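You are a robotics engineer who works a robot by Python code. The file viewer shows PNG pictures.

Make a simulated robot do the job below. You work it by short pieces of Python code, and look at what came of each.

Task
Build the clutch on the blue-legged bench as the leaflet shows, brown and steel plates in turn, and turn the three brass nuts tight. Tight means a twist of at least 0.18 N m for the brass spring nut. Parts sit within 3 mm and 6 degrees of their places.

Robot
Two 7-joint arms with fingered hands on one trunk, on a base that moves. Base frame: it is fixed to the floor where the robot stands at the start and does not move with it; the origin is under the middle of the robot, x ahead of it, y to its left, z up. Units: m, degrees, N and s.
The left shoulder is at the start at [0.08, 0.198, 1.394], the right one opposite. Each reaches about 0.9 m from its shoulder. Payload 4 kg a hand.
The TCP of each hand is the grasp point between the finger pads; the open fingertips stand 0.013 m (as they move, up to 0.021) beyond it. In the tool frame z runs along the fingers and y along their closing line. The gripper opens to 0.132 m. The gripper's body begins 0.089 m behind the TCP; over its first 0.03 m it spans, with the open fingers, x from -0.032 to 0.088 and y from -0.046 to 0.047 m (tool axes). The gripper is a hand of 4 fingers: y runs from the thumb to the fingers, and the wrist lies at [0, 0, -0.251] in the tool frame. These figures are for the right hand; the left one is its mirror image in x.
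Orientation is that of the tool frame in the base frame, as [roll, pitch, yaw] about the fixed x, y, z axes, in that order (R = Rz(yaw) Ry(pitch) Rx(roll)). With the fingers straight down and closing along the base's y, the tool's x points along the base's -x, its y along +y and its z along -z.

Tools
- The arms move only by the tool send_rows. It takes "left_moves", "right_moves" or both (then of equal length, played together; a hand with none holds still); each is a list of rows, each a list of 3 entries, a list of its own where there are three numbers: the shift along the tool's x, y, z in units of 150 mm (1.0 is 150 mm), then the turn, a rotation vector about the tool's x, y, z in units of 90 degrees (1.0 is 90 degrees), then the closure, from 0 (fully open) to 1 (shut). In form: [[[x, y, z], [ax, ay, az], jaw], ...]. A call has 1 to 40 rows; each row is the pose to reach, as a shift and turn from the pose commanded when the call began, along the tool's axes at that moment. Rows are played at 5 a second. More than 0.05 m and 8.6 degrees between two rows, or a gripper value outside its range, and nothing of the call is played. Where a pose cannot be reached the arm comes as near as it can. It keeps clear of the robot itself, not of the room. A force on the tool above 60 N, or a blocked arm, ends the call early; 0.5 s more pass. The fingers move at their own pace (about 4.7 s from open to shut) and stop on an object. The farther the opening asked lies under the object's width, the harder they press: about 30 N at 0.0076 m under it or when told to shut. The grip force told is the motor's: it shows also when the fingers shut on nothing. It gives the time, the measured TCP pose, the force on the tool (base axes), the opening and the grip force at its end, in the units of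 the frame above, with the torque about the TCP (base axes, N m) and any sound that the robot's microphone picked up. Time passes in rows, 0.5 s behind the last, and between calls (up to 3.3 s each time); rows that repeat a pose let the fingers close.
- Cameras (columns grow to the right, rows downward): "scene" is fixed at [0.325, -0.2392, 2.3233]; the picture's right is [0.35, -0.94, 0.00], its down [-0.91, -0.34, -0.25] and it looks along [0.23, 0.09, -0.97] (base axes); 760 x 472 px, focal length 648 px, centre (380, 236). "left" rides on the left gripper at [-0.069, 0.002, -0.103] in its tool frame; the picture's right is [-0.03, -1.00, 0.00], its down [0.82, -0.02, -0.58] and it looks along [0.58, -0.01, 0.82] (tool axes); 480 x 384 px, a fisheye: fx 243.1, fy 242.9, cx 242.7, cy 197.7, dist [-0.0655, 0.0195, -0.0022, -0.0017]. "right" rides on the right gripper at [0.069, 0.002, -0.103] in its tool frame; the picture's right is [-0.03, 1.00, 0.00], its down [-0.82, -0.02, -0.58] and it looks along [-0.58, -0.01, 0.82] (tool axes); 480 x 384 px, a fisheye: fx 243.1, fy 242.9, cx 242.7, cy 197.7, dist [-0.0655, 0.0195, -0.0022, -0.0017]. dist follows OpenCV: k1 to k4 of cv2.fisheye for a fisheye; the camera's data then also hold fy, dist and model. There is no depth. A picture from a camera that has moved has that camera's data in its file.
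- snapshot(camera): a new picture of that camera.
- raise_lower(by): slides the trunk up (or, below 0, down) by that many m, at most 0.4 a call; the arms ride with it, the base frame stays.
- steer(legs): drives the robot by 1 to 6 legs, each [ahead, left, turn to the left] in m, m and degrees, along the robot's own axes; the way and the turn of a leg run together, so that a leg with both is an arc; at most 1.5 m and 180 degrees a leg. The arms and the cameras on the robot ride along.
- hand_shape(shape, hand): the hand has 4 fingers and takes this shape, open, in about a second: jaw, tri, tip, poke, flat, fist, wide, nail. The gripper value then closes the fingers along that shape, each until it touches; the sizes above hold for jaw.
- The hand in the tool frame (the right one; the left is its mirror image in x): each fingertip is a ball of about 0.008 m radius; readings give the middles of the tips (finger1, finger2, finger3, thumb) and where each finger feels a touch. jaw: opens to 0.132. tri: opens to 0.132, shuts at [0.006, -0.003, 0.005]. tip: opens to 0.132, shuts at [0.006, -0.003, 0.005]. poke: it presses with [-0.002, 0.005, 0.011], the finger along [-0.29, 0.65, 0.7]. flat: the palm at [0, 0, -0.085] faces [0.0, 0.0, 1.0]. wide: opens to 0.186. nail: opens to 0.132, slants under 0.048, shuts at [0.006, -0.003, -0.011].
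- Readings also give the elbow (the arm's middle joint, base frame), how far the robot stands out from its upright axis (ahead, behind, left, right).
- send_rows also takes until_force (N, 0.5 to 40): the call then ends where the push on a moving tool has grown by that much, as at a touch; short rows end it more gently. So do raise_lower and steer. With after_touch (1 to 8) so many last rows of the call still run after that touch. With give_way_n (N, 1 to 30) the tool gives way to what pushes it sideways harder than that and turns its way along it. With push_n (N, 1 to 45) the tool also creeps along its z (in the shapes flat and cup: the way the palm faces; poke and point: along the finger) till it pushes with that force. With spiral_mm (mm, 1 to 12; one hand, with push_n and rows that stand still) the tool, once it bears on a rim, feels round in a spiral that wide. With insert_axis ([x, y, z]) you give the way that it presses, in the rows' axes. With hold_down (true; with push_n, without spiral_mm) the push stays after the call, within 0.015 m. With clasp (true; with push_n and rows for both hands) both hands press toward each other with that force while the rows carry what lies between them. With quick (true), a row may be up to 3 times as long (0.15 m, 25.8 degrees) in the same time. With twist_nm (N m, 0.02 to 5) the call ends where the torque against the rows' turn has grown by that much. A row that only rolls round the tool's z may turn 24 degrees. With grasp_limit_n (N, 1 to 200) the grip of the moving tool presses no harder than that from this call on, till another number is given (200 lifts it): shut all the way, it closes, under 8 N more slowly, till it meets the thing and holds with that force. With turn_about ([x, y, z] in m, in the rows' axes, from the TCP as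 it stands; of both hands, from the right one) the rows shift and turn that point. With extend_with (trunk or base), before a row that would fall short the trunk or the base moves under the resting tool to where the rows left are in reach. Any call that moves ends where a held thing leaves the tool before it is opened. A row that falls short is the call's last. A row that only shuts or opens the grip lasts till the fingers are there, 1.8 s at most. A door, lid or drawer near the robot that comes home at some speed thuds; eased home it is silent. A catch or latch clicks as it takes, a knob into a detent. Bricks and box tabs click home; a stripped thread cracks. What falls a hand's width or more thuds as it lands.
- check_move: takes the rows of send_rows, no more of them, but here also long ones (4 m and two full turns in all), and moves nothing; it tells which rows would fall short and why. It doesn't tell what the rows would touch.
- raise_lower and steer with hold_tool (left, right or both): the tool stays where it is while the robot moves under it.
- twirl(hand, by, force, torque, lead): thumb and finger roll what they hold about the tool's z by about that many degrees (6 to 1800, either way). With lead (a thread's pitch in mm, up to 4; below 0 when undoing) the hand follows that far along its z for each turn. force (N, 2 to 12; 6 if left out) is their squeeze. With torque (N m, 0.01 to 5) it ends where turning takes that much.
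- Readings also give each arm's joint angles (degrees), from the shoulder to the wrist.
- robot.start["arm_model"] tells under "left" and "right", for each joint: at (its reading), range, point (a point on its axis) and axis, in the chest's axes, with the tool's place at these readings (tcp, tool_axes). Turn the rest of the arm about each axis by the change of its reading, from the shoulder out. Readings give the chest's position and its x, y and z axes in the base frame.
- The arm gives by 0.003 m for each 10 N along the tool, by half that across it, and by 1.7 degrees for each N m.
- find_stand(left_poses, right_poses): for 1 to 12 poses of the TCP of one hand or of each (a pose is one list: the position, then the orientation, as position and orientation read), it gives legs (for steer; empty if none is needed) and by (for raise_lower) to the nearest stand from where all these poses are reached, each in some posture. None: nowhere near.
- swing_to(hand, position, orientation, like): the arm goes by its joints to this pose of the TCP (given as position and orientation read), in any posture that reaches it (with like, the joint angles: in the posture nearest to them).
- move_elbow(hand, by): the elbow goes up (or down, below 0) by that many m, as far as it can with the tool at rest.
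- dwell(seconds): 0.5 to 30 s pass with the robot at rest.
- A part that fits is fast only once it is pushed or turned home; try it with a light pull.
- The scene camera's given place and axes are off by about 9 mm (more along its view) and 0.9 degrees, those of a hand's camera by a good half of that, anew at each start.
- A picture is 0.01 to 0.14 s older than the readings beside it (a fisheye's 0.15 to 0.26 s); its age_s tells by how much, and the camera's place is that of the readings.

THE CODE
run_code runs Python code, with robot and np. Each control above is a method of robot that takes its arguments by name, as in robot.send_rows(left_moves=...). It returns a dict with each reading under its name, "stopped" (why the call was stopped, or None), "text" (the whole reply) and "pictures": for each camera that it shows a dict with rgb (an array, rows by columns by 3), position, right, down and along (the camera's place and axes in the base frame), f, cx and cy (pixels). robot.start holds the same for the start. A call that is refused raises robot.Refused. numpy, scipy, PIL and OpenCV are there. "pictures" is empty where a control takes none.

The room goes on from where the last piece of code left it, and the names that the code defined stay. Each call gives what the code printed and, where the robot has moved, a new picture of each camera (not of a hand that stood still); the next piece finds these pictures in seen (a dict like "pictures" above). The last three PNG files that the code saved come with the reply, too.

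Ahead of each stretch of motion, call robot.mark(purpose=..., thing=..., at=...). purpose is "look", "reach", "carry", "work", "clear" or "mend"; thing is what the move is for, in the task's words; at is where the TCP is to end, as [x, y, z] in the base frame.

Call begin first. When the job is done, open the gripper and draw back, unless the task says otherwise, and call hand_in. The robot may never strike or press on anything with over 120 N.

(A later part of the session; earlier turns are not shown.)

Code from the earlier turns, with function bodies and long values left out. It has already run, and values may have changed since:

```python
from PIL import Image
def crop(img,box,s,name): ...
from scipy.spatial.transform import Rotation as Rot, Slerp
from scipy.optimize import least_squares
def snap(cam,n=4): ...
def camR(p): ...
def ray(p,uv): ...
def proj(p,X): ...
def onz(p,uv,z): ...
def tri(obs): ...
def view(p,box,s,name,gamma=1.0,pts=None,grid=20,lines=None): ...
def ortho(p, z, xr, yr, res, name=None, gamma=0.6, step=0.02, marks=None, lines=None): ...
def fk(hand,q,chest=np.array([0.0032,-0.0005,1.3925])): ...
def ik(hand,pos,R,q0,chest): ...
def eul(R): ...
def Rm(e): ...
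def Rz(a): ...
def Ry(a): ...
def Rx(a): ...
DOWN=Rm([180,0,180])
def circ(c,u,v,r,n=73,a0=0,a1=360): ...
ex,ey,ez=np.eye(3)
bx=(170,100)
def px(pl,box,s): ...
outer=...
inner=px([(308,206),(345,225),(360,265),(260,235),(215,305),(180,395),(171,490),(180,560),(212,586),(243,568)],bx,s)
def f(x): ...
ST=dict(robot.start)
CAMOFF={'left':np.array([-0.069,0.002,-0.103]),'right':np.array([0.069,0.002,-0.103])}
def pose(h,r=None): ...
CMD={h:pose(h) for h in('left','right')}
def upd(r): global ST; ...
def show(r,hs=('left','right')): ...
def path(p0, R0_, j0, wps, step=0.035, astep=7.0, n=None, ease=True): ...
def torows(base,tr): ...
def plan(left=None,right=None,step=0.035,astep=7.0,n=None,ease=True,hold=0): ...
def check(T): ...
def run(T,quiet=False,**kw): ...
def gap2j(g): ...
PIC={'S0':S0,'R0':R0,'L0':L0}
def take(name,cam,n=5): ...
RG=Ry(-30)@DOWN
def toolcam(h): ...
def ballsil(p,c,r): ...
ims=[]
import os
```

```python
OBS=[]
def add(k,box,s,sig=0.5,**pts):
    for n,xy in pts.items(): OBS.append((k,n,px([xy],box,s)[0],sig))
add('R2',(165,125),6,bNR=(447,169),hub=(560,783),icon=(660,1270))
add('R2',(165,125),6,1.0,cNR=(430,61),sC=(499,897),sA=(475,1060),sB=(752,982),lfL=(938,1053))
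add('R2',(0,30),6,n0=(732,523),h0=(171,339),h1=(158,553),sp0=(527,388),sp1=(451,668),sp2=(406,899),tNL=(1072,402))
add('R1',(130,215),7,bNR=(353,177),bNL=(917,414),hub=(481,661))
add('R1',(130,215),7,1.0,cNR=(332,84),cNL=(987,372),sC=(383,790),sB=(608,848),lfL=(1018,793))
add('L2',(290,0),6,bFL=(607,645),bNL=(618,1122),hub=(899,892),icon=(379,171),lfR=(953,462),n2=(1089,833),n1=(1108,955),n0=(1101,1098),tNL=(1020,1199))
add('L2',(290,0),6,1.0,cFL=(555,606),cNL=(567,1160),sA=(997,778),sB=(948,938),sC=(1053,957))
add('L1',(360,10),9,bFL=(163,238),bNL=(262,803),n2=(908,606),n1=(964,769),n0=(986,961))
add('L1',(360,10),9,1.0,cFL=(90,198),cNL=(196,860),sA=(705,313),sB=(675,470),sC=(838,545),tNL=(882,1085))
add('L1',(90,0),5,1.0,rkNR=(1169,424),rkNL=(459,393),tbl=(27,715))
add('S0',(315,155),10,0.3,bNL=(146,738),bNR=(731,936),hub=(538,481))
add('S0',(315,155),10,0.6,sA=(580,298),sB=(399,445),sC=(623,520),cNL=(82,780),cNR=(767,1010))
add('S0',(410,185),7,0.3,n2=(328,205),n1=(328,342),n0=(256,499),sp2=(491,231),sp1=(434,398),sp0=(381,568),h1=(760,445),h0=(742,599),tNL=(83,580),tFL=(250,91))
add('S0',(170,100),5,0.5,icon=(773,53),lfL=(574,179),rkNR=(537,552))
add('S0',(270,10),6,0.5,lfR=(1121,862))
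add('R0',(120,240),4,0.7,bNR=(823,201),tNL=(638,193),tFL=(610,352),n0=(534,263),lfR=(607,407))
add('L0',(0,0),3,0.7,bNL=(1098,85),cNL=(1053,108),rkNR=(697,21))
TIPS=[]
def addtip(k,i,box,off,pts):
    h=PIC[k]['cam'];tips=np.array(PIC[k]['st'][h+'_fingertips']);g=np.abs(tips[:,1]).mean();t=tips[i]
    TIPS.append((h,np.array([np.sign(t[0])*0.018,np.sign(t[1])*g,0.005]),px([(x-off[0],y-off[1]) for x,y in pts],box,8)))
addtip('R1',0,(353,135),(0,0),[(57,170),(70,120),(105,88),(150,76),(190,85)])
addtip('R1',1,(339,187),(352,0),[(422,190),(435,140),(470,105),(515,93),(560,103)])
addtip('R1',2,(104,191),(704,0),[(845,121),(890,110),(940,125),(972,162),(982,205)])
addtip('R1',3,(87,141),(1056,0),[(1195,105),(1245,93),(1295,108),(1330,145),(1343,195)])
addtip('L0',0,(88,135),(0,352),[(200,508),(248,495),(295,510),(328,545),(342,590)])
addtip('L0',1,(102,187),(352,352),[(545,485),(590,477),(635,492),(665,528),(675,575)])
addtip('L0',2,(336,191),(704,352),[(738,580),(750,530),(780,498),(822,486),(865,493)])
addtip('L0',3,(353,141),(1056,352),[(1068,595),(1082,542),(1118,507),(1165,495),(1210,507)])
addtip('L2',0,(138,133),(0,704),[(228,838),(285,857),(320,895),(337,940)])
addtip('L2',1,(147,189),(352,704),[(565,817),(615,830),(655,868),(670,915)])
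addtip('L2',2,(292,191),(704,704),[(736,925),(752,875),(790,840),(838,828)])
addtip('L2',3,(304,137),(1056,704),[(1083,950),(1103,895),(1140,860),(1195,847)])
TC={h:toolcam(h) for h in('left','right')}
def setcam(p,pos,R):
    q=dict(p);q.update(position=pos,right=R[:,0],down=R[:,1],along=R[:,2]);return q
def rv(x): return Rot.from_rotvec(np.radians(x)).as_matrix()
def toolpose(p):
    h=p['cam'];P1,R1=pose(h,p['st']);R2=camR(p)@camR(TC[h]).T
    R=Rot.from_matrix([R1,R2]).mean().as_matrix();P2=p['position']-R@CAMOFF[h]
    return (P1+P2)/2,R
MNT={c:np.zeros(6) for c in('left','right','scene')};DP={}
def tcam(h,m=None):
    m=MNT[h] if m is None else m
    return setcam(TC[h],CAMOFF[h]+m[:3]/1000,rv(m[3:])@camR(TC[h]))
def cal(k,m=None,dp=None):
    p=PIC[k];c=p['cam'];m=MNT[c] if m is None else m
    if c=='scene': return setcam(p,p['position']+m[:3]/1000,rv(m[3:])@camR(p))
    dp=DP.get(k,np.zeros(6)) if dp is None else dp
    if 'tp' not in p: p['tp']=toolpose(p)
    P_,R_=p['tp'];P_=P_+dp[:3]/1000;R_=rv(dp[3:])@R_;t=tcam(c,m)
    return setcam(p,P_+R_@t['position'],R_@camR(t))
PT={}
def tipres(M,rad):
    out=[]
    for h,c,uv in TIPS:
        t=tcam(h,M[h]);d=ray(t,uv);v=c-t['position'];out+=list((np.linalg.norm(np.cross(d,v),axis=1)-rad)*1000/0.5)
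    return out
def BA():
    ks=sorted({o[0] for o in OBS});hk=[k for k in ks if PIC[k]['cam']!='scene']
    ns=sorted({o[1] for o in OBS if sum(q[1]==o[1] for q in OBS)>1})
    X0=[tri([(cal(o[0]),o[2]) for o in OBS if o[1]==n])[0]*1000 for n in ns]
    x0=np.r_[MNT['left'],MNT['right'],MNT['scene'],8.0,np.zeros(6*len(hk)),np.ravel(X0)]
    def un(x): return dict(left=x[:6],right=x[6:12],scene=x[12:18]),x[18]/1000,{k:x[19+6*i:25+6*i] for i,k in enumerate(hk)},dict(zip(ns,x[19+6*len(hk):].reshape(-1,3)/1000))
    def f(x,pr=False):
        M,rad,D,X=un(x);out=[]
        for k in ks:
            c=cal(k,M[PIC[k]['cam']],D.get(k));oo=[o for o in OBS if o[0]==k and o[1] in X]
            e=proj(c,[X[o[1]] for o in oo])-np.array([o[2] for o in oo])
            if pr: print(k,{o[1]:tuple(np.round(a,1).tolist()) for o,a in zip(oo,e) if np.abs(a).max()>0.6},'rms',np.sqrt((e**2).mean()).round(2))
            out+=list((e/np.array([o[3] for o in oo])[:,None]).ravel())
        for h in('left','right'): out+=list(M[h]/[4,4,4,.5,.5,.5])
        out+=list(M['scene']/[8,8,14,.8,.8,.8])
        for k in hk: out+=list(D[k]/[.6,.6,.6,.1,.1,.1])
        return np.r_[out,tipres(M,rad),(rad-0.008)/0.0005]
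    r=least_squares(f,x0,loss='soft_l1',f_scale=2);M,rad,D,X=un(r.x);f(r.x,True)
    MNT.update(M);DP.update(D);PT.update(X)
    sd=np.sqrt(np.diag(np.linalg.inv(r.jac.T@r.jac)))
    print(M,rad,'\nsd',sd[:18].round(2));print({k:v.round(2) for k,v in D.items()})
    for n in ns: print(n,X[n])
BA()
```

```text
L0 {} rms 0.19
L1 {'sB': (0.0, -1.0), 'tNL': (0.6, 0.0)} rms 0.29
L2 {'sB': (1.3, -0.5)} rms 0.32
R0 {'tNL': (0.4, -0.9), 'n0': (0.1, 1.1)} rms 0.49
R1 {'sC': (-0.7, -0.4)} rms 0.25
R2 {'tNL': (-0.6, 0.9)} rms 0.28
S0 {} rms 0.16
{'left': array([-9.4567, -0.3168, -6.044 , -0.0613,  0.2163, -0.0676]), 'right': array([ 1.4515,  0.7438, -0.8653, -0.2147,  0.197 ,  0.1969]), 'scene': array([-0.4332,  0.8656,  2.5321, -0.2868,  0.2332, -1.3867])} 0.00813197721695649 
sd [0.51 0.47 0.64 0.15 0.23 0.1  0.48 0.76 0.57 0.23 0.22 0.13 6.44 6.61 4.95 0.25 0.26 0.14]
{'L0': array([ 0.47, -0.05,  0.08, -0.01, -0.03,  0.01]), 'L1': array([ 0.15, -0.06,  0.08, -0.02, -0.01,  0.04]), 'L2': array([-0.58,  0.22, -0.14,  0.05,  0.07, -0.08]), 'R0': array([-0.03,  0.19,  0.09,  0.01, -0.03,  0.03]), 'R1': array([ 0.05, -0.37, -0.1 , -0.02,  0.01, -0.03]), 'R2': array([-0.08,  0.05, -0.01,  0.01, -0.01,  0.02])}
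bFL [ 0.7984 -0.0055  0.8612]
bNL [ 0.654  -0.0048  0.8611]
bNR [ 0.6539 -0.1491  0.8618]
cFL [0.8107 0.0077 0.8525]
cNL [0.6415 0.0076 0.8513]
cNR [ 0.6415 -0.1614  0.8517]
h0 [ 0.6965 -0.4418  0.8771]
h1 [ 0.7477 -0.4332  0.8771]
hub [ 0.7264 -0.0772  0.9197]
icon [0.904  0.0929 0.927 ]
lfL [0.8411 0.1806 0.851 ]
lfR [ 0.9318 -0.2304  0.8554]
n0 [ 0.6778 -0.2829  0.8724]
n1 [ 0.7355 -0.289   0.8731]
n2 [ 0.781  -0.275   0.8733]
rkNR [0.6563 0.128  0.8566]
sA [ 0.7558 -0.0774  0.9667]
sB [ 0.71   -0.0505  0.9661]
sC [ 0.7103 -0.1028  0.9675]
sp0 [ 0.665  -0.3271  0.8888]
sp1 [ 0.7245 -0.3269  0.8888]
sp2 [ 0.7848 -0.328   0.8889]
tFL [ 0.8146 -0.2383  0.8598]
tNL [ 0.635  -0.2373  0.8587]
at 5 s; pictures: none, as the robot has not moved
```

```python
from scipy.ndimage import map_coordinates, gaussian_filter
def edgefit(model,x0,free,ks,iters=(3,2,1.5,1.2),prior=None,minG=2.0,verbose=True,cams=None):
    # model(x,k)-> list of polylines (Nx3); x dict
    x=dict(x0);C=cams or {k:cal(k) for k in ks}
    IM={k:gaussian_filter(255*(np.clip(PIC[k]['rgb'],0,255)/255)**0.6,(0.5,0.5,0)) for k in ks}
    def pts(x,k):
        Ls=model(x,k);U=[proj(C[k],L) for L in Ls]
        return np.vstack(U),np.vstack([np.gradient(u,axis=0) for u in U])
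    for rng in iters:
        tg={}
        for k in ks:
            U,Tn=pts(x,k);Tn/=np.linalg.norm(Tn,axis=1)[:,None]+1e-12;N=np.stack([-Tn[:,1],Tn[:,0]],1)
            s=np.arange(-rng-0.5,rng+0.51,0.125);Q=U[:,None]+N[:,None]*s[None,:,None]
            V=np.stack([map_coordinates(IM[k][...,c],[Q[...,1],Q[...,0]],order=3,mode='nearest') for c in range(3)],-1)
            G=np.linalg.norm(V[:,8:]-V[:,:-8],axis=2)/1.73;sm=s[4:-4];i=G.argmax(1);g=G.max(1)
            ok=(i>0)&(i<len(sm)-1)&(g>minG)
            tg[k]=(U+N*sm[i][:,None],N,ok*np.clip(g/8,0,1))
        def f(v):
            y=dict(x);y.update(zip(free,v));out=[]
            for k in ks:
                U,_=pts(y,k);E,N,w=tg[k];out.append(((U-E)*N).sum(1)*w)
            if prior: out.append([(y[n]-m)/sg*0.5 for n,(m,sg) in prior.items()])
            return np.concatenate(out)
        r=least_squares(f,[x[n] for n in free],loss='cauchy',f_scale=0.4);x.update(zip(free,r.x))
    if verbose: print({n:round(float(x[n]),2) for n in free},'med',np.median(np.abs(r.fun[r.fun!=0])).round(2),'n',(r.fun!=0).sum(),'/',len(r.fun))
    return x
def seg(a,b,n=4): return np.linspace(a,b,n+2)[1:-1]
def pol(a): return np.array([np.cos(np.radians(a)),np.sin(np.radians(a)),0])
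def basket(x,k=None):
    L=[];c=np.array([x['cx'],x['cy'],0])
    for i in range(6):
        a=x['a']+60*i;ends=[]
        for r in(x['ri'],x['ro']):
            h=np.degrees(np.arcsin(x['sw']/2/r));A=circ(c+ez*x['zt'],ex,ey,r,14,a+h,a+60-h);L.append(A[1:-1]);ends.append(A[[0,-1]])
        for j in(0,1):
            L.append(seg(ends[0][j],ends[1][j],3))
            for e in(0,1): L.append(seg(ends[e][j],ends[e][j]+ez*(x['zf']-x['zt']),5))
        h=np.degrees(np.arcsin(x['sw']/2/x['ri']))
        if k is None or (cal(k)['position']*1000-c)@pol(a+30)<0: L.append(circ(c+ez*x['zf'],ex,ey,x['ri'],12,a+h+2,a+58-h))
        b=x['b']+60*i;h=np.degrees(np.arcsin(x['nw']/2/x['rh']));o=c+ez*x['zh']
        L.append(circ(o,ex,ey,x['rh'],10,b+h+2,b+58-h));u,v=pol(b),pol(b+90)
        L.append(seg(o+u*x['rn']-v*x['nw']/2,o+u*x['rn']+v*x['nw']/2,3))
        for sg in(-1,1): L.append(seg(o+u*x['rn']+sg*v*x['nw']/2,o+u*x['rh']+sg*v*x['nw']/2,2))
    return [l/1000 for l in L]
C0=np.array([0.7262,-0.0771])
for k,box,s,pl in(('R2',(165,125),6,[(393,493),(600,464),(838,505),(410,527),(600,501),(815,538),(262,548),(936,568),(1010,797),(95,782),(288,1024),(665,1056),(765,1025)]),):
    for z in(0.924,0.928,0.932):
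        X=onz(cal(k),px(pl,box,s),z)[:,:2]-C0;print(z,(np.linalg.norm(X,axis=1)*1000).round(1),np.degrees(np.arctan2(X[:,1],X[:,0])).round(1))
print(tri([(cal('R2'),px([(393,493)],(165,125),6)[0]),(cal('R1'),px([(270,513)],(130,215),7)[0])]))
for z in (0.914,0.917):
    X=onz(cal('R2'),px([(570,600),(800,740),(540,927),(315,750),(343,777),(770,785)],(165,125),6),z)[:,:2]-C0;print(z,(np.linalg.norm(X,axis=1)*1000).round(1),np.degrees(np.arctan2(X[:,1],X[:,0])).round(1))
for z in (0.895,0.90):
    X=onz(cal('R2'),px([(560,952),(850,838),(220,865)],(165,125),6),z)[:,:2]-C0;print(z,(np.linalg.norm(X,axis=1)*1000).round(1))
```

```text
0.924 [ 78.6  78.4  81.4  71.5  71.3  74.2  80.   83.2  92.1  88.6 100.9 103.2 101.4] [-125.  -148.7 -177.5 -124.9 -149.2 -178.3 -107.6  165.7  119.7  -59.3   -2.6   50.2   64.6]
0.928 [81.4 81.3 83.4 74.4 74.4 76.3 82.1 84.3 89.4 87.4 95.2 96.4 95. ] [-125.9 -148.3 -175.6 -125.9 -148.7 -176.2 -109.4  168.2  122.7  -62.3   -4.5   50.7   65.9]
0.932 [84.1 84.2 85.5 77.3 77.4 78.5 84.3 85.5 87.1 86.4 89.6 89.5 88.6] [-126.8 -147.9 -173.9 -126.8 -148.2 -174.2 -111.1  170.6  125.8  -65.4   -6.5   51.4   67.3]
(array([ 0.6748, -0.1447,  0.9336]), [array([0.3, 0.2]), array([-0.2, -0.1])])
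0.914 [42.  47.3 55.3 46.8 42.  43.9] [-147.1  128.5   31.6  -61.3  -51.2  111.8]
0.917 [44.6 46.7 51.1 46.8 41.4 42.4] [-146.7  132.6   31.2  -65.3  -55.8  116.1]
0.895 [93.1 88.2 94.4]
0.9 [85.8 82.9 89.5]
at 5 s; pictures: none, as the robot has not moved
```

```python
B=dict(cx=726.2,cy=-77.1,a=0,b=0,ri=78.5,ro=85.5,sw=20,zt=934,zf=901.5,rh=46.5,rn=41.5,nw=10,zh=919)
B=edgefit(basket,B,list(B),['R2','R1','L2','L1','S0'],iters=(2,1.5,1.2))
view(PIC['R2'],(165,160,350,320),7,'a.png',0.5,grid=10,lines=[proj(cal('R2'),l) for l in basket(B)])
def plate_lines(kind,c,R,x,zs=(0,)):
    # plate frame: z normal; tabs at 0,60..; mm
    L=[]
    for z in zs:
      o=ez*z
      for i in range(6):
        a=60*i;u,v=pol(a),pol(a+90)
        if kind=='B':
            h=np.degrees(np.arcsin(x['tw']/2/x['Bo']));L.append(circ(o,ex,ey,x['Bo'],12,a+h+2,a+58-h));L.append(circ(o,ex,ey,x['Bi'],10,a+3,a+57))
            r0,r1,w=x['Bo'],x['Bt'],x['tw']
        else:
            h=np.degrees(np.arcsin(x['sw_']/2/x['Si']));L.append(circ(o,ex,ey,x['Si'],8,a+h+3,a+57-h));L.append(circ(o,ex,ey,x['So'],12,a+2.5,a+57.5))
            r0,r1,w=x['Si'],x['St'],x['sw_']
        L.append(seg(o+u*r1-v*w/2,o+u*r1+v*w/2,4))
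        for sg in(-1,1): L.append(seg(o+u*r0+sg*v*w/2,o+u*r1+sg*v*w/2,4))
    return [(l@R.T+c)/1000 for l in L]
def rackR(x): return Rz(x['yaw'])@Rx(x['lean'])@Rx(90)@Rz(x['rot'])
def rackm(kind): return lambda x,k=None: plate_lines(kind,np.array([x['x'],x['y'],x['z']]),rackR(x),x)
def ptfit(sets,x0):
    def f(x):
        c=np.array(x[:3]);n=Rz(x[5])@Rx(x[6])@ey;out=[]
        for k,uv,j in sets:
            U=proj(cal(k),circ(c,np.cross(n,ez)/np.linalg.norm(np.cross(n,ez)),np.cross(np.cross(n,ez),n),x[3+j],2000))
            out+=list(np.linalg.norm(uv[:,None]-U[None],axis=2).min(1))
        return out
    r=least_squares(f,x0,x_scale=[.001]*5+[1,1]);print(r.x,np.round(r.fun,1));return r.x
bl=(150,45)
ptfit([('S0',outer,0),('S0',inner,1),('L2',px([(187,76),(240,135),(258,230),(150,102),(85,290),(70,420),(68,520),(175,838),(224,790)],bl,6),0),('L2',px([(192,207),(232,255),(150,270),(128,420),(128,550),(148,630)],bl,6),1)],[0.725,0.333,0.94,0.076,0.051,0,0])
ptfit([('L2',px([(1100,143),(1040,185),(1014,280),(1180,195),(1225,320),(1238,450),(1228,600),(1190,740)],bl,6),0),('L2',px([(1095,273),(1128,300),(1163,420),(1165,490),(1135,640),(1038,330)],bl,6),1),('L1',px([(1245,100),(1225,250),(1190,325),(1150,357)],(90,0),5),0),('S0',px([(1015,332),(1042,390),(940,390),(860,560),(808,750),(815,880)],bx,9),0)],[0.725,0.153,0.94,0.075,0.048,0,0])
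```

```text
{'cx': 726.23, 'cy': -77.26, 'a': -0.21, 'b': -0.09, 'ri': 79.17, 'ro': 86.27, 'sw': 20.66, 'zt': 935.01, 'zf': 904.65, 'rh': 46.64, 'rn': 41.12, 'nw': 9.66, 'zh': 919.5} med 0.2 n 1812 / 2190
[ 0.726   0.3295  0.9465  0.0757  0.0493 -0.4167  0.0069] [0.7 0.6 0.3 1.6 0.3 0.5 0.4 0.4 0.1 0.5 0.6 0.4 0.1 0.1 0.4 0.4 0.4 0.6 0.  0.4 0.5 0.2 0.3 0.3 0.2 0.4 0.1 0.4 0.7 0.6 0.4 0.2 0.4 0.2 0.6 0.1 1.1]
[ 0.7271  0.1523  0.9362  0.0757  0.0463  0.3504 -0.5769] [0.5 0.7 1.1 0.1 0.2 0.1 0.2 0.2 0.3 0.1 0.1 0.2 0.7 0.5 0.3 0.5 0.1 0.  0.1 0.1 0.1 0.2 0.4 0. ]
at 5 s; pictures: a.png
```

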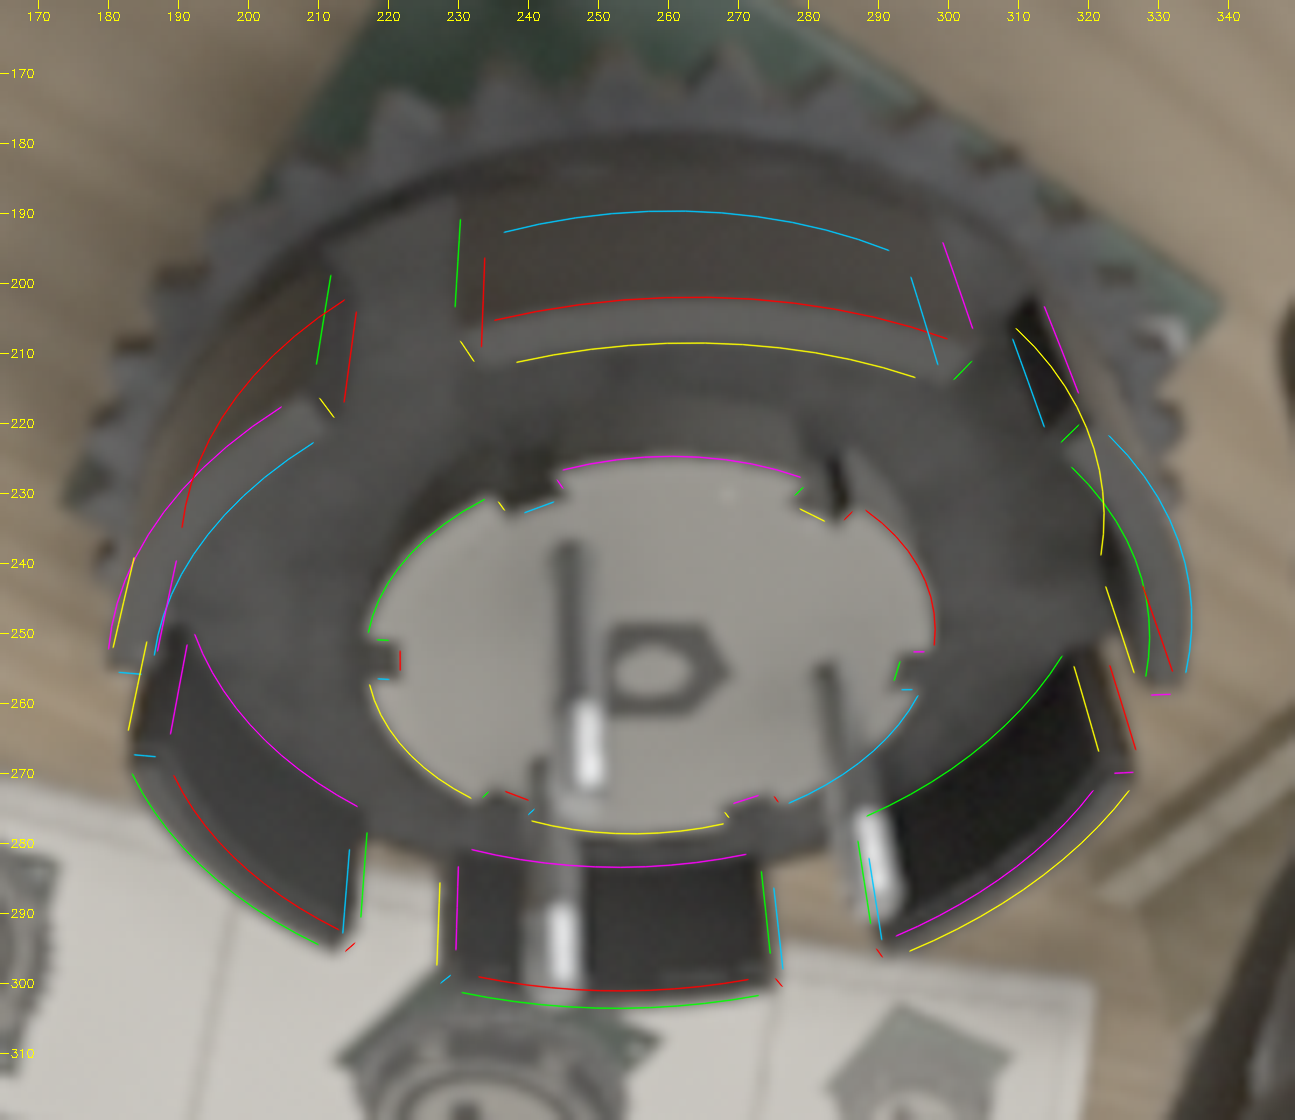

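```python
def plate_sil(kind,c,R,x,k,cam=None,zmin=None,both=True):
    # visible edges: near face all, far face only where its side wall faces the camera
    cp=(cam or cal(k))['position']*1000;cl=R.T@(cp-c);sg=np.sign(cl[2]);t=x['t'+kind];out=[]
    for z,far in((sg*t/2,False),(-sg*t/2,True)):
        Ls=plate_lines(kind,np.zeros(3),np.eye(3),x,(z,))
        for i,l in enumerate(Ls):
            l=l*1000;j=i%5;a=60*(i//5);m=l.mean(0);rad=np.array([m[0],m[1],0]);rad/=np.linalg.norm(rad)
            if kind=='B': n=[rad,-rad,pol(a),-pol(a+90),pol(a+90)][j]
            else: n=[-rad,rad,-pol(a),-pol(a+90),pol(a+90)][j]
            out.append(((l@R.T+c)/1000,far,(cl-m)@n>0,i))
    return out
class PM:
    def __init__(s,kind,posefn,x0,ks,keep=lambda l,k:True):
        s.kind=kind;s.pf=posefn;s.cams={k:cal(k) for k in ks};s.sel={}
        for k in ks:
            c,R=posefn(x0,k);s.sel[k]=[n for n,(l,far,vis,i) in enumerate(plate_sil(kind,c,R,x0,k,s.cams[k])) if (vis or not far) and keep(l,k)]
    def __call__(s,x,k):
        c,R=s.pf(x,k);o=plate_sil(s.kind,c,R,x,k,s.cams[k]);return [o[n][0] for n in s.sel[k]]
rackpose=lambda x,k:(np.array([x['x'],x['y'],x['z']]),rackR(x))
G=dict(Bo=75.5,Bi=50,Bt=85,tw=15,So=75,Si=47.5,St=42.5,sw_=7,tB=3,tS=2.5)
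ks=['L2','S1','L1'];keep=lambda l,k:l[:,2].mean()>0.915
x=dict(G,x=726,y=331,z=946.5,yaw=0,lean=0,rot=0);m=PM('B',rackpose,x,ks,keep)
xb=edgefit(m,x,['x','y','z','yaw','lean','rot','Bo','Bi','Bt','tw','tB'],ks,iters=(1.5,1.2,1))
x=dict(G,x=726.5,y=153,z=936,yaw=0,lean=0,rot=0);m2=PM('S',rackpose,x,ks,keep)
xs=edgefit(m2,x,['x','y','z','yaw','lean','rot','So','Si','St','sw_','tS'],ks,iters=(1.5,1.2,1))
view(PIC['L2'],(150,48,205,200),8,'a.png',0.6,grid=10,lines=[proj(cal('L2'),l) for l in m(xb,'L2')])
view(PIC['L2'],(305,48,365,200),8,'b.png',0.6,grid=10,lines=[proj(cal('L2'),l) for l in m2(xs,'L2')])
view(PIC['S1'],(170,100,310,220),9,'c.png',0.6,grid=10,lines=[proj(cal('S1'),l) for l in m2(xs,'S1')+m(xb,'S1')])
```

```text
{'x': 727.29, 'y': 331.54, 'z': 942.09, 'yaw': -0.37, 'lean': 0.41, 'rot': 0.38, 'Bo': 76.44, 'Bi': 49.58, 'Bt': 86.81, 'tw': 17.88, 'tB': 1.24} med 0.3 n 425 / 638
{'x': 726.89, 'y': 153.12, 'z': 935.29, 'yaw': -0.67, 'lean': -0.03, 'rot': 0.24, 'So': 76.73, 'Si': 47.4, 'St': 42.4, 'sw_': 7.96, 'tS': 1.78} med 0.23 n 324 / 488
at 5 s; pictures: a.png, b.png, c.png
```

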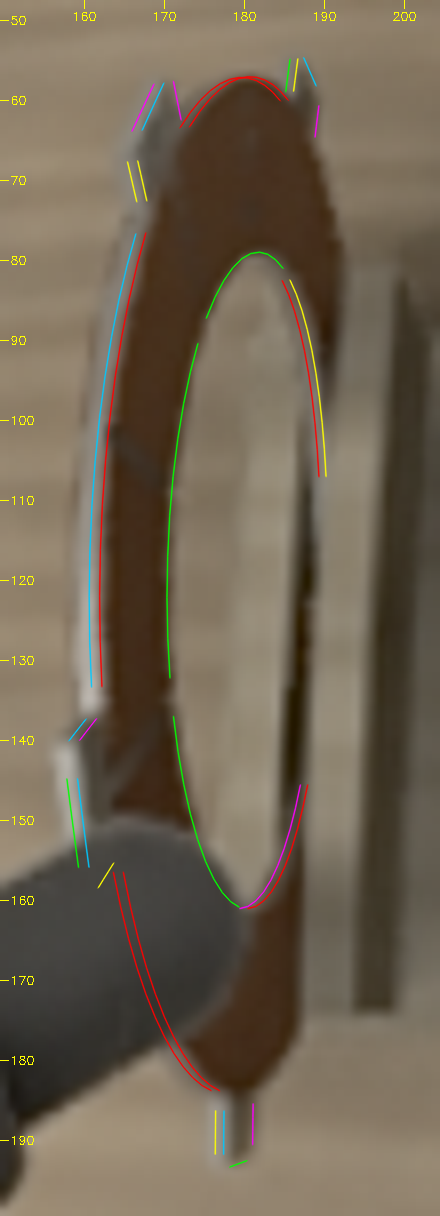

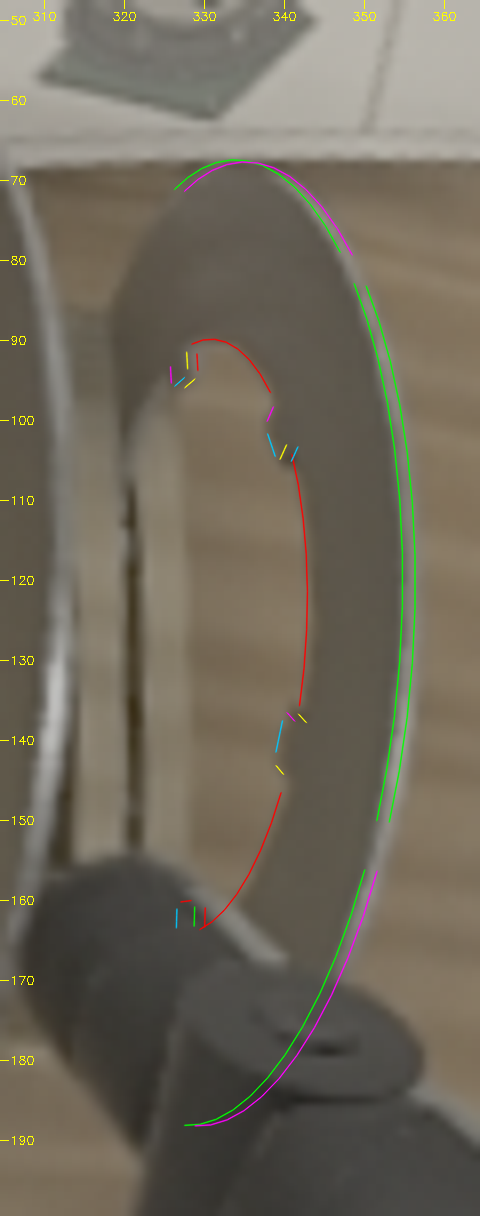

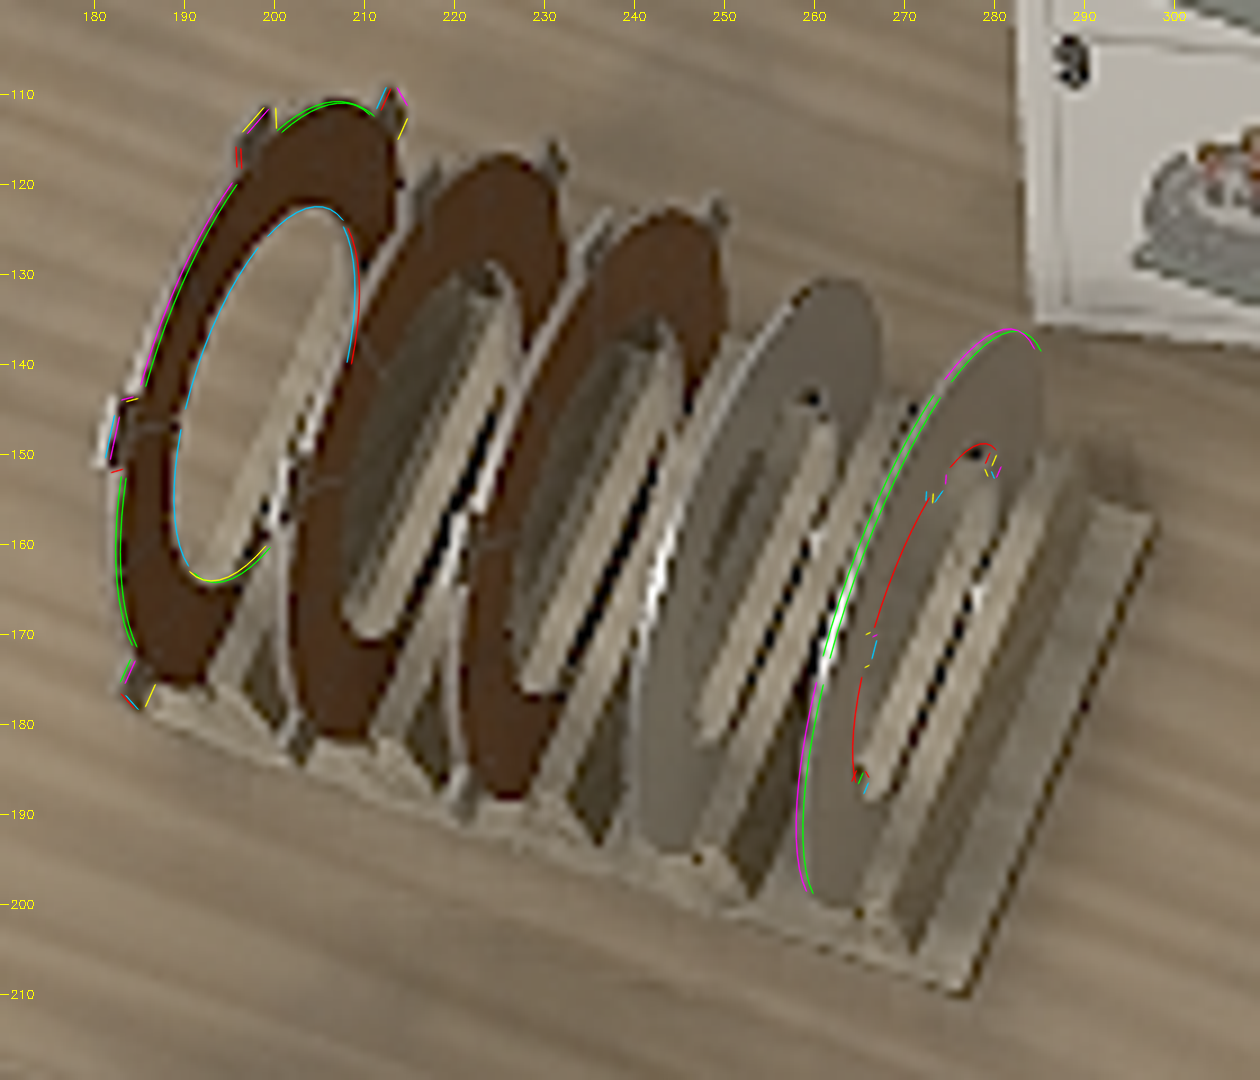

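```python
G=dict(Bo=76.2,Bi=49.6,Bt=86.2,tw=17.5,So=76.2,Si=47.5,St=42.4,sw_=7.5,tB=3,tS=2)
RV=Rx(20)@Rz(90)@DOWN;PV=np.array([0.725,-0.178,1.06]);print(RV)
gB1=np.array([0.727,0.243,0.942])-RG[:,2]*0.0706
ch=np.array(ST['chest position'])
qg,e=ik('left',gB1+[0,0,0.1],RG,np.array(ST['left_joint angles']),ch);print(qg.round())
for yaw in(0,-60):
  for sg in(90,-90):
    Ri=Rz(yaw)@Ry(20)@Rx(sg)@Ry(-90)@DOWN;pi=np.array([0.726,-0.077,0.94])-Ri[:,2]*0.07
    q=qg.copy();worst=0
    for p_,R_,_ in path(gB1+[0,0,0.15],RG,0,[(pi+[0,0,0.1],Ri,0),(pi,Ri,0)]):
        q,e=ik('left',p_,R_,q,ch);worst=max(worst,e)
    print(yaw,sg,q.round(),round(worst,1),'cam side',(Ri@CAMOFF['left']).round(3),fk('left',q,ch)[2][[3,5]].round(2).tolist(),'turn',np.degrees(Rot.from_matrix(Ri@RG.T).magnitude()).round())
T=plan(left=[(gB1-RG[:,2]*0.028,RG,gap2j(0.016))],right=[(PV,RV,0)],step=0.025,astep=6)
check(T)
robot.mark(purpose='reach',thing='first brown plate',at=gB1.tolist())
r=run(T)
take('L3','left');take('R3','right');take('S3','scene');
```

```text
[[-0.     -1.     -0.    ]
 [-0.9397  0.      0.342 ]
 [-0.342   0.     -0.9397]]
[   8.  -14.   52.   99.  133.  136. -147.]
0 90 [ -57.  -16.   27.   80.   95.   70. -123.] 0.0 cam side [-0.096 -0.069  0.037] [[0.26, 0.18, 1.08], [0.42, -0.08, 1.05]] turn 97.0
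0 -90 [-56.  -2.   0.  97.  96.  71.  52.] 0.0 cam side [-0.097  0.069  0.033] [[0.25, 0.18, 1.06], [0.42, -0.08, 1.05]] turn 97.0
-60 90 [ -31.   -2.  -26.  113.  161.    9. -172.] 108.2 cam side [-0.108  0.049  0.037] [[0.2, 0.22, 1.06], [0.46, 0.07, 1.01]] turn 139.0
-60 -90 [-30.  -5. -12. 119. 164.  46. -21.] 96.4 cam side [0.011 0.119 0.033] [[0.22, 0.21, 1.06], [0.48, 0.06, 1.09]] turn 73.0
every row is in reach
left fingertips at the last pose, as now bent (base frame): [[0.693, 0.284, 1.034], [0.662, 0.284, 1.016], [0.662, 0.2, 1.016], [0.693, 0.199, 1.034]]
right fingertips at the last pose, as now bent (base frame): [[0.649, -0.194, 1.051], [0.648, -0.16, 1.064], [0.796, -0.16, 1.064], [0.797, -0.194, 1.052]]
t 8.2 stopped: None
  left [0.6755 0.2417 1.0282] [-180.0, 30.1, 180.0] F [0.2, -0.1, -0.4] T [-0.03, -0.01, 0.01] gap 0.0165 grip 0.2
  right [ 0.7224 -0.1787  1.063 ] [-179.8, 20.0, -89.9] F [0.1, -0.6, -0.9] T [0.0, 0.03, 0.0] gap 0.1321 grip 0.2
   left joints allow a turn about the tool's z of : [40.0, -310.0]
   right joints allow a turn about the tool's z of : [240.0, -120.0]
  meas-cmd left [-2.2    -1.3     0.8099] [-0.  -0.1 -0. ] 
  meas-cmd right [-2.6 -0.7  3. ] [ 0.   -0.19  0.03]
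at 8 s; pictures: scene, right, left
```

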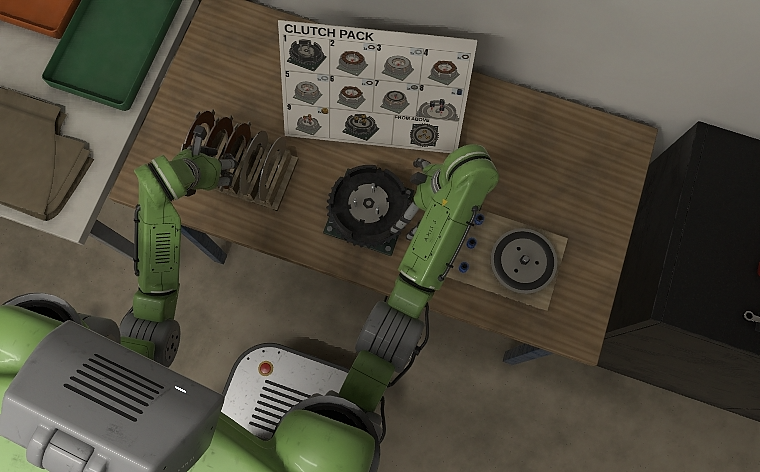

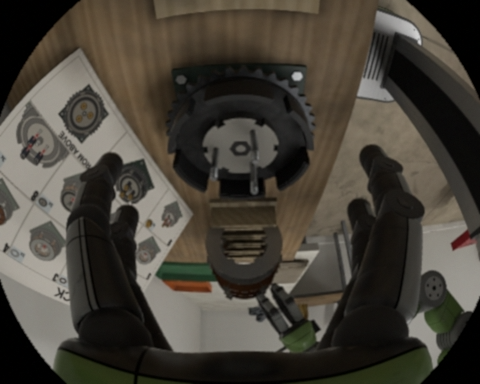

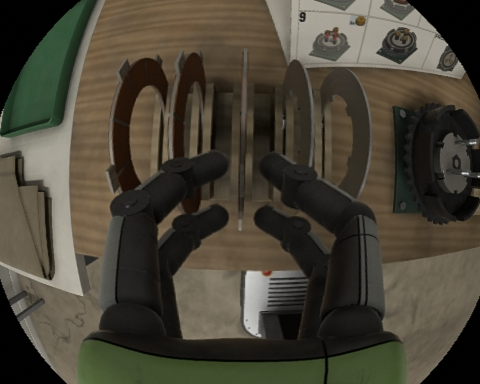

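```python
view(PIC['R3'],(140,0,335,235),5,'a.png',0.55,grid=10,pts=proj(cal('R3'),list(PT.values())))
view(PIC['L3'],(290,0,480,230),5,'b.png',0.55,grid=10,pts=proj(cal('L3'),list(PT.values())))
view(PIC['R3'],(195,190,330,360),7,'c.png',0.55,grid=10)
```

```text
at 8 s; pictures: a.png, b.png, c.png
```

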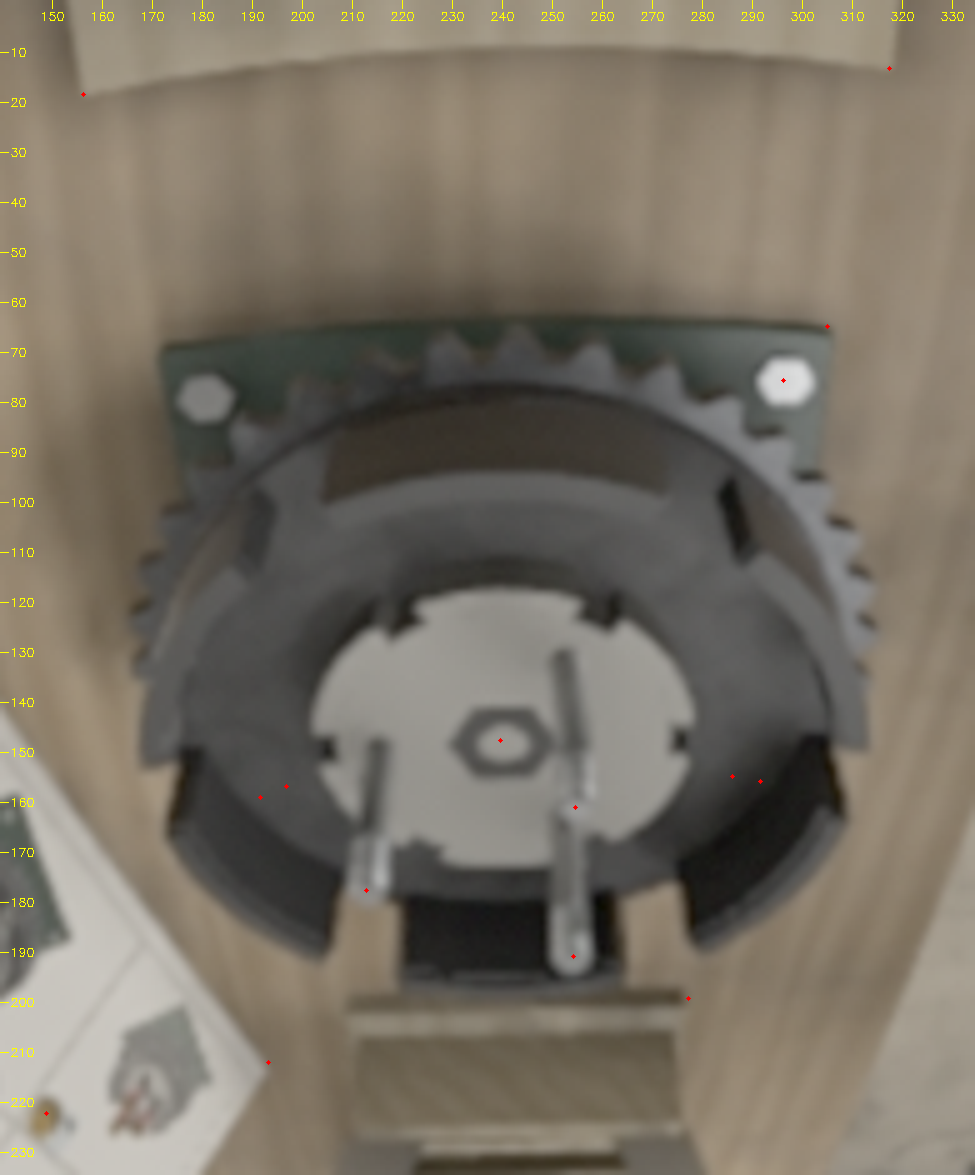

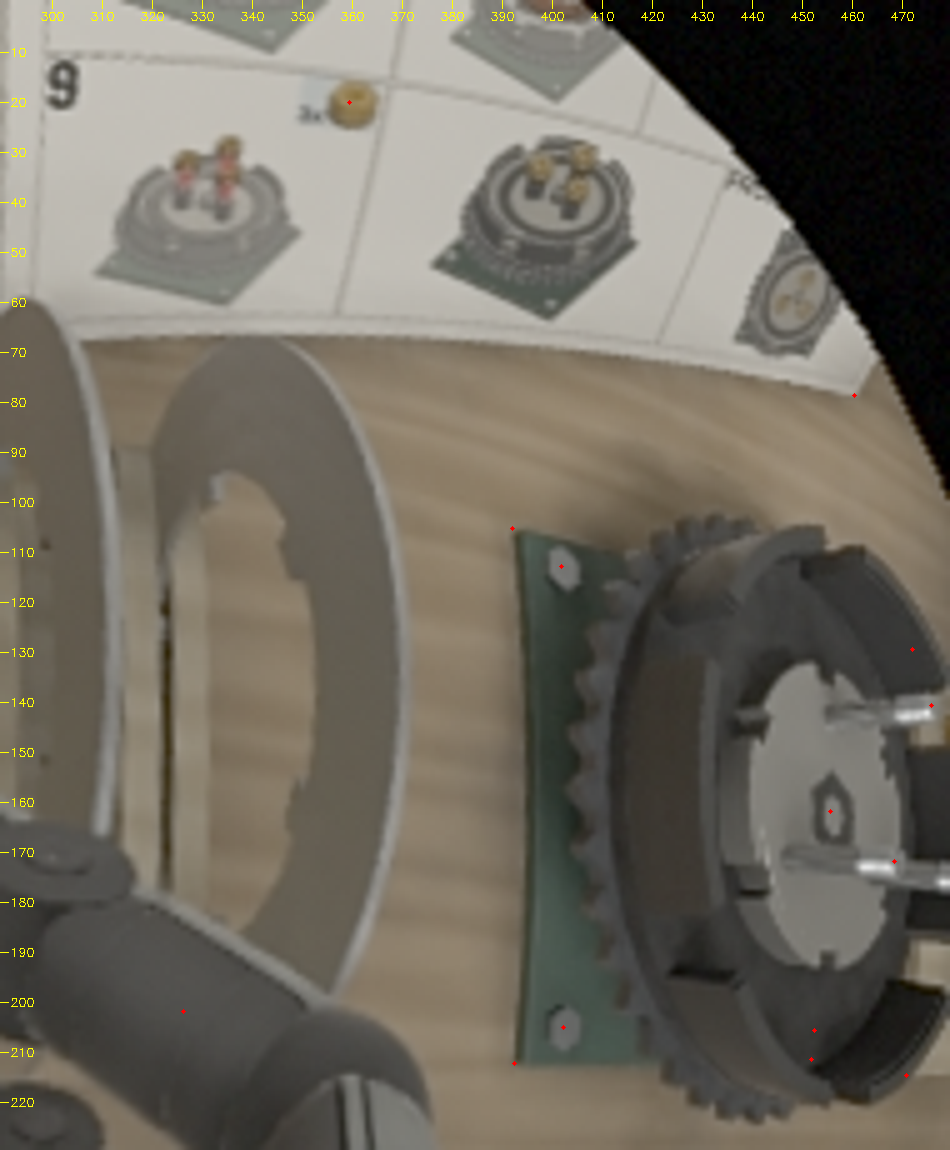

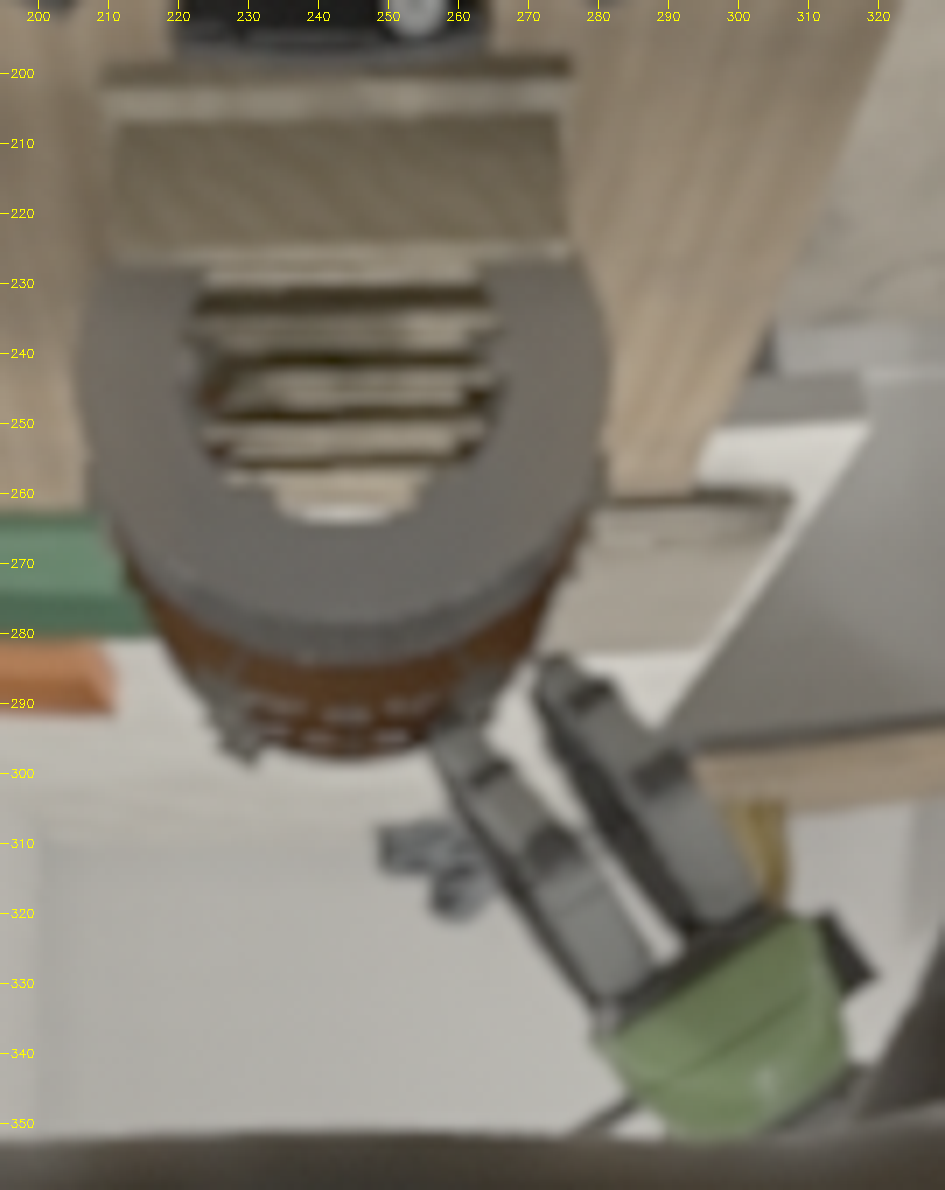

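```python
add('R3',(140,0),5,bNR=(786,381),bFR=(206,398),hub=(502,743),icon=(46,1115),tFL=(84,95),tNL=(893,69))
add('R3',(140,0),5,1.0,sA=(369,890),sB=(571,958),lfL=(271,1067))
add('S0',(315,155),10,0.5,bFR=(931,372))
add('L3',(290,0),5,bFL=(564,568),bNL=(565,1028),hub=(834,815),icon=(352,104),lfR=(857,398))
add('L3',(290,0),5,1.0,cFL=(515,530),cNL=(515,1064))
BA()
for k in('L3','R3'): print(k,PIC[k]['tp'][0]+DP[k][:3]/1000,CMD[PIC[k]['cam']][0])
B=edgefit(basket,B,list(B),['R2','R3','L2','L3','S0'],iters=(1.5,1.2))
ks=['L2','L3','S1','R3'];keep=lambda l,k:l[:,2].mean()>0.925
x=dict(G,x=726.5,y=153,z=936,yaw=0,lean=0,rot=0);m2=PM('S',rackpose,x,ks,keep)
xs=edgefit(m2,x,['x','y','z','yaw','lean','rot','So','Si','St','sw_'],ks,iters=(1.5,1.2,1))
ks=['L2','L3','S1']
for y0,kind in((198,'S'),(288,'B'),(333,'B')):
    x=dict(G,x=727,y=y0,z=943 if kind=='B' else 936,yaw=0,lean=0,rot=0);m=PM(kind,rackpose,x,ks,keep)
    xb=edgefit(m,x,['x','y','z','yaw','lean','rot']+(['Bo','Bi','Bt','tw'] if kind=='B' else []),ks,iters=(1.5,1.2,1))
c=cal('L3');tips=np.array(ST['left_fingertips']);tc=tcam('left')
x1=dict(G,x=727,y=243,z=943,yaw=0,lean=0,rot=0)
view(PIC['L3'],(100,45,380,260),5,'a.png',0.55,grid=10,lines=[proj(c,l) for l in m(xb,'L3')+m2(xs,'L3')+rackm('B')(x1)]+[ballsil(tc,t,0.008) for t in tips])
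# finger profile: joints on plane x=-0.018-0.0095
for uv in[(176,164),(131,203),(301,172),(356,215),(132,325)]:
    d=ray(tc,uv)[0];print(uv,tc['position']+d*(-0.028-tc['position'][0])/d[0])
```

```text
L0 {} rms 0.17
L1 {'sB': (-0.1, -1.1), 'tNL': (0.7, 0.1), 'rkNR': (0.0, 0.6)} rms 0.32
L2 {'sB': (1.2, -0.8)} rms 0.33
L3 {} rms 0.1
R0 {'tNL': (0.4, -0.8), 'n0': (0.2, 1.1)} rms 0.48
R1 {'sC': (-0.7, -0.4)} rms 0.26
R2 {'tNL': (-0.6, 0.7)} rms 0.28
R3 {} rms 0.2
S0 {} rms 0.15
{'left': array([-9.3771, -0.2966, -6.0905, -0.0472,  0.1766, -0.0562]), 'right': array([ 1.5726,  0.644 , -0.8146, -0.2433,  0.1474,  0.1794]), 'scene': array([ 0.357 ,  0.3816,  1.1271, -0.2603,  0.2577, -1.3876])} 0.008136843331407977 
sd [0.47 0.42 0.61 0.13 0.2  0.09 0.43 0.6  0.54 0.18 0.19 0.11 6.05 6.39 4.39 0.24 0.24 0.13]
{'L0': array([ 0.4 , -0.12,  0.1 , -0.01, -0.03,  0.  ]), 'L1': array([ 0.11, -0.1 ,  0.1 , -0.03, -0.01,  0.02]), 'L2': array([-0.68,  0.08, -0.07,  0.03,  0.08, -0.12]), 'L3': array([ 0.14,  0.23, -0.1 ,  0.04, -0.01,  0.03]), 'R0': array([-0.02,  0.22,  0.12,  0.01, -0.04,  0.03]), 'R1': array([ 0.09, -0.39, -0.03, -0.02, -0.  , -0.03]), 'R2': array([-0.23,  0.05,  0.11,  0.02, -0.01,  0.02]), 'R3': array([ 0.11,  0.02, -0.24, -0.02, -0.01,  0.  ])}
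bFL [ 0.7979 -0.0055  0.8621]
bFR [ 0.7974 -0.1498  0.863 ]
bNL [ 0.6539 -0.0048  0.8616]
bNR [ 0.6535 -0.1491  0.8626]
cFL [0.81   0.0079 0.8536]
cNL [0.6414 0.0076 0.8516]
cNR [ 0.6412 -0.1614  0.8523]
h0 [ 0.6963 -0.4413  0.8773]
h1 [ 0.7473 -0.4327  0.8773]
hub [ 0.7258 -0.0773  0.9206]
icon [0.9034 0.0927 0.9277]
lfL [0.8399 0.1799 0.853 ]
lfR [ 0.9307 -0.2302  0.8566]
n0 [ 0.6774 -0.2826  0.8731]
n1 [ 0.735  -0.2888  0.8738]
n2 [ 0.7805 -0.2747  0.8741]
rkNR [0.6562 0.1279 0.8568]
sA [ 0.7554 -0.0775  0.967 ]
sB [ 0.71   -0.0505  0.9665]
sC [ 0.71   -0.1029  0.9679]
sp0 [ 0.6647 -0.3268  0.8892]
sp1 [ 0.7242 -0.3266  0.8892]
sp2 [ 0.7843 -0.3277  0.8893]
tFL [ 0.814  -0.2381  0.8607]
tNL [ 0.6346 -0.2372  0.8594]
L3 [0.6748 0.2424 1.0277] [0.6777 0.243  1.0274]
R3 [ 0.7225 -0.1788  1.0628] [ 0.725 -0.178  1.06 ]
{'cx': 725.73, 'cy': -77.36, 'a': -0.36, 'b': -0.08, 'ri': 79.31, 'ro': 86.3, 'sw': 20.96, 'zt': 935.69, 'zf': 905.18, 'rh': 46.63, 'rn': 41.19, 'nw': 9.52, 'zh': 920.15} med 0.23 n 1787 / 2190
{'x': 726.04, 'y': 153.01, 'z': 937.86, 'yaw': -0.05, 'lean': -0.64, 'rot': 0.08, 'So': 75.78, 'Si': 46.88, 'St': 41.83, 'sw_': 8.66} med 0.28 n 490 / 664
{'x': 726.12, 'y': 197.78, 'z': 935.3, 'yaw': -0.24, 'lean': 0.03, 'rot': 0.8} med 0.27 n 328 / 496
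{'x': 725.84, 'y': 286.91, 'z': 944.99, 'yaw': -0.12, 'lean': 0.23, 'rot': 0.48, 'Bo': 75.63, 'Bi': 48.62, 'Bt': 85.31, 'tw': 17.71} med 0.23 n 390 / 526
{'x': 726.29, 'y': 331.28, 'z': 944.78, 'yaw': -0.34, 'lean': 0.24, 'rot': 0.61, 'Bo': 75.34, 'Bi': 48.9, 'Bt': 84.99, 'tw': 17.15} med 0.26 n 405 / 526
(176, 164) [-0.028   0.0311 -0.0127]
(131, 203) [-0.028   0.0418 -0.0432]
(301, 172) [-0.028  -0.0252 -0.0177]
(356, 215) [-0.028  -0.0406 -0.0474]
(132, 325) [-0.028   0.0258 -0.0897]
at 8 s; pictures: a.png
```

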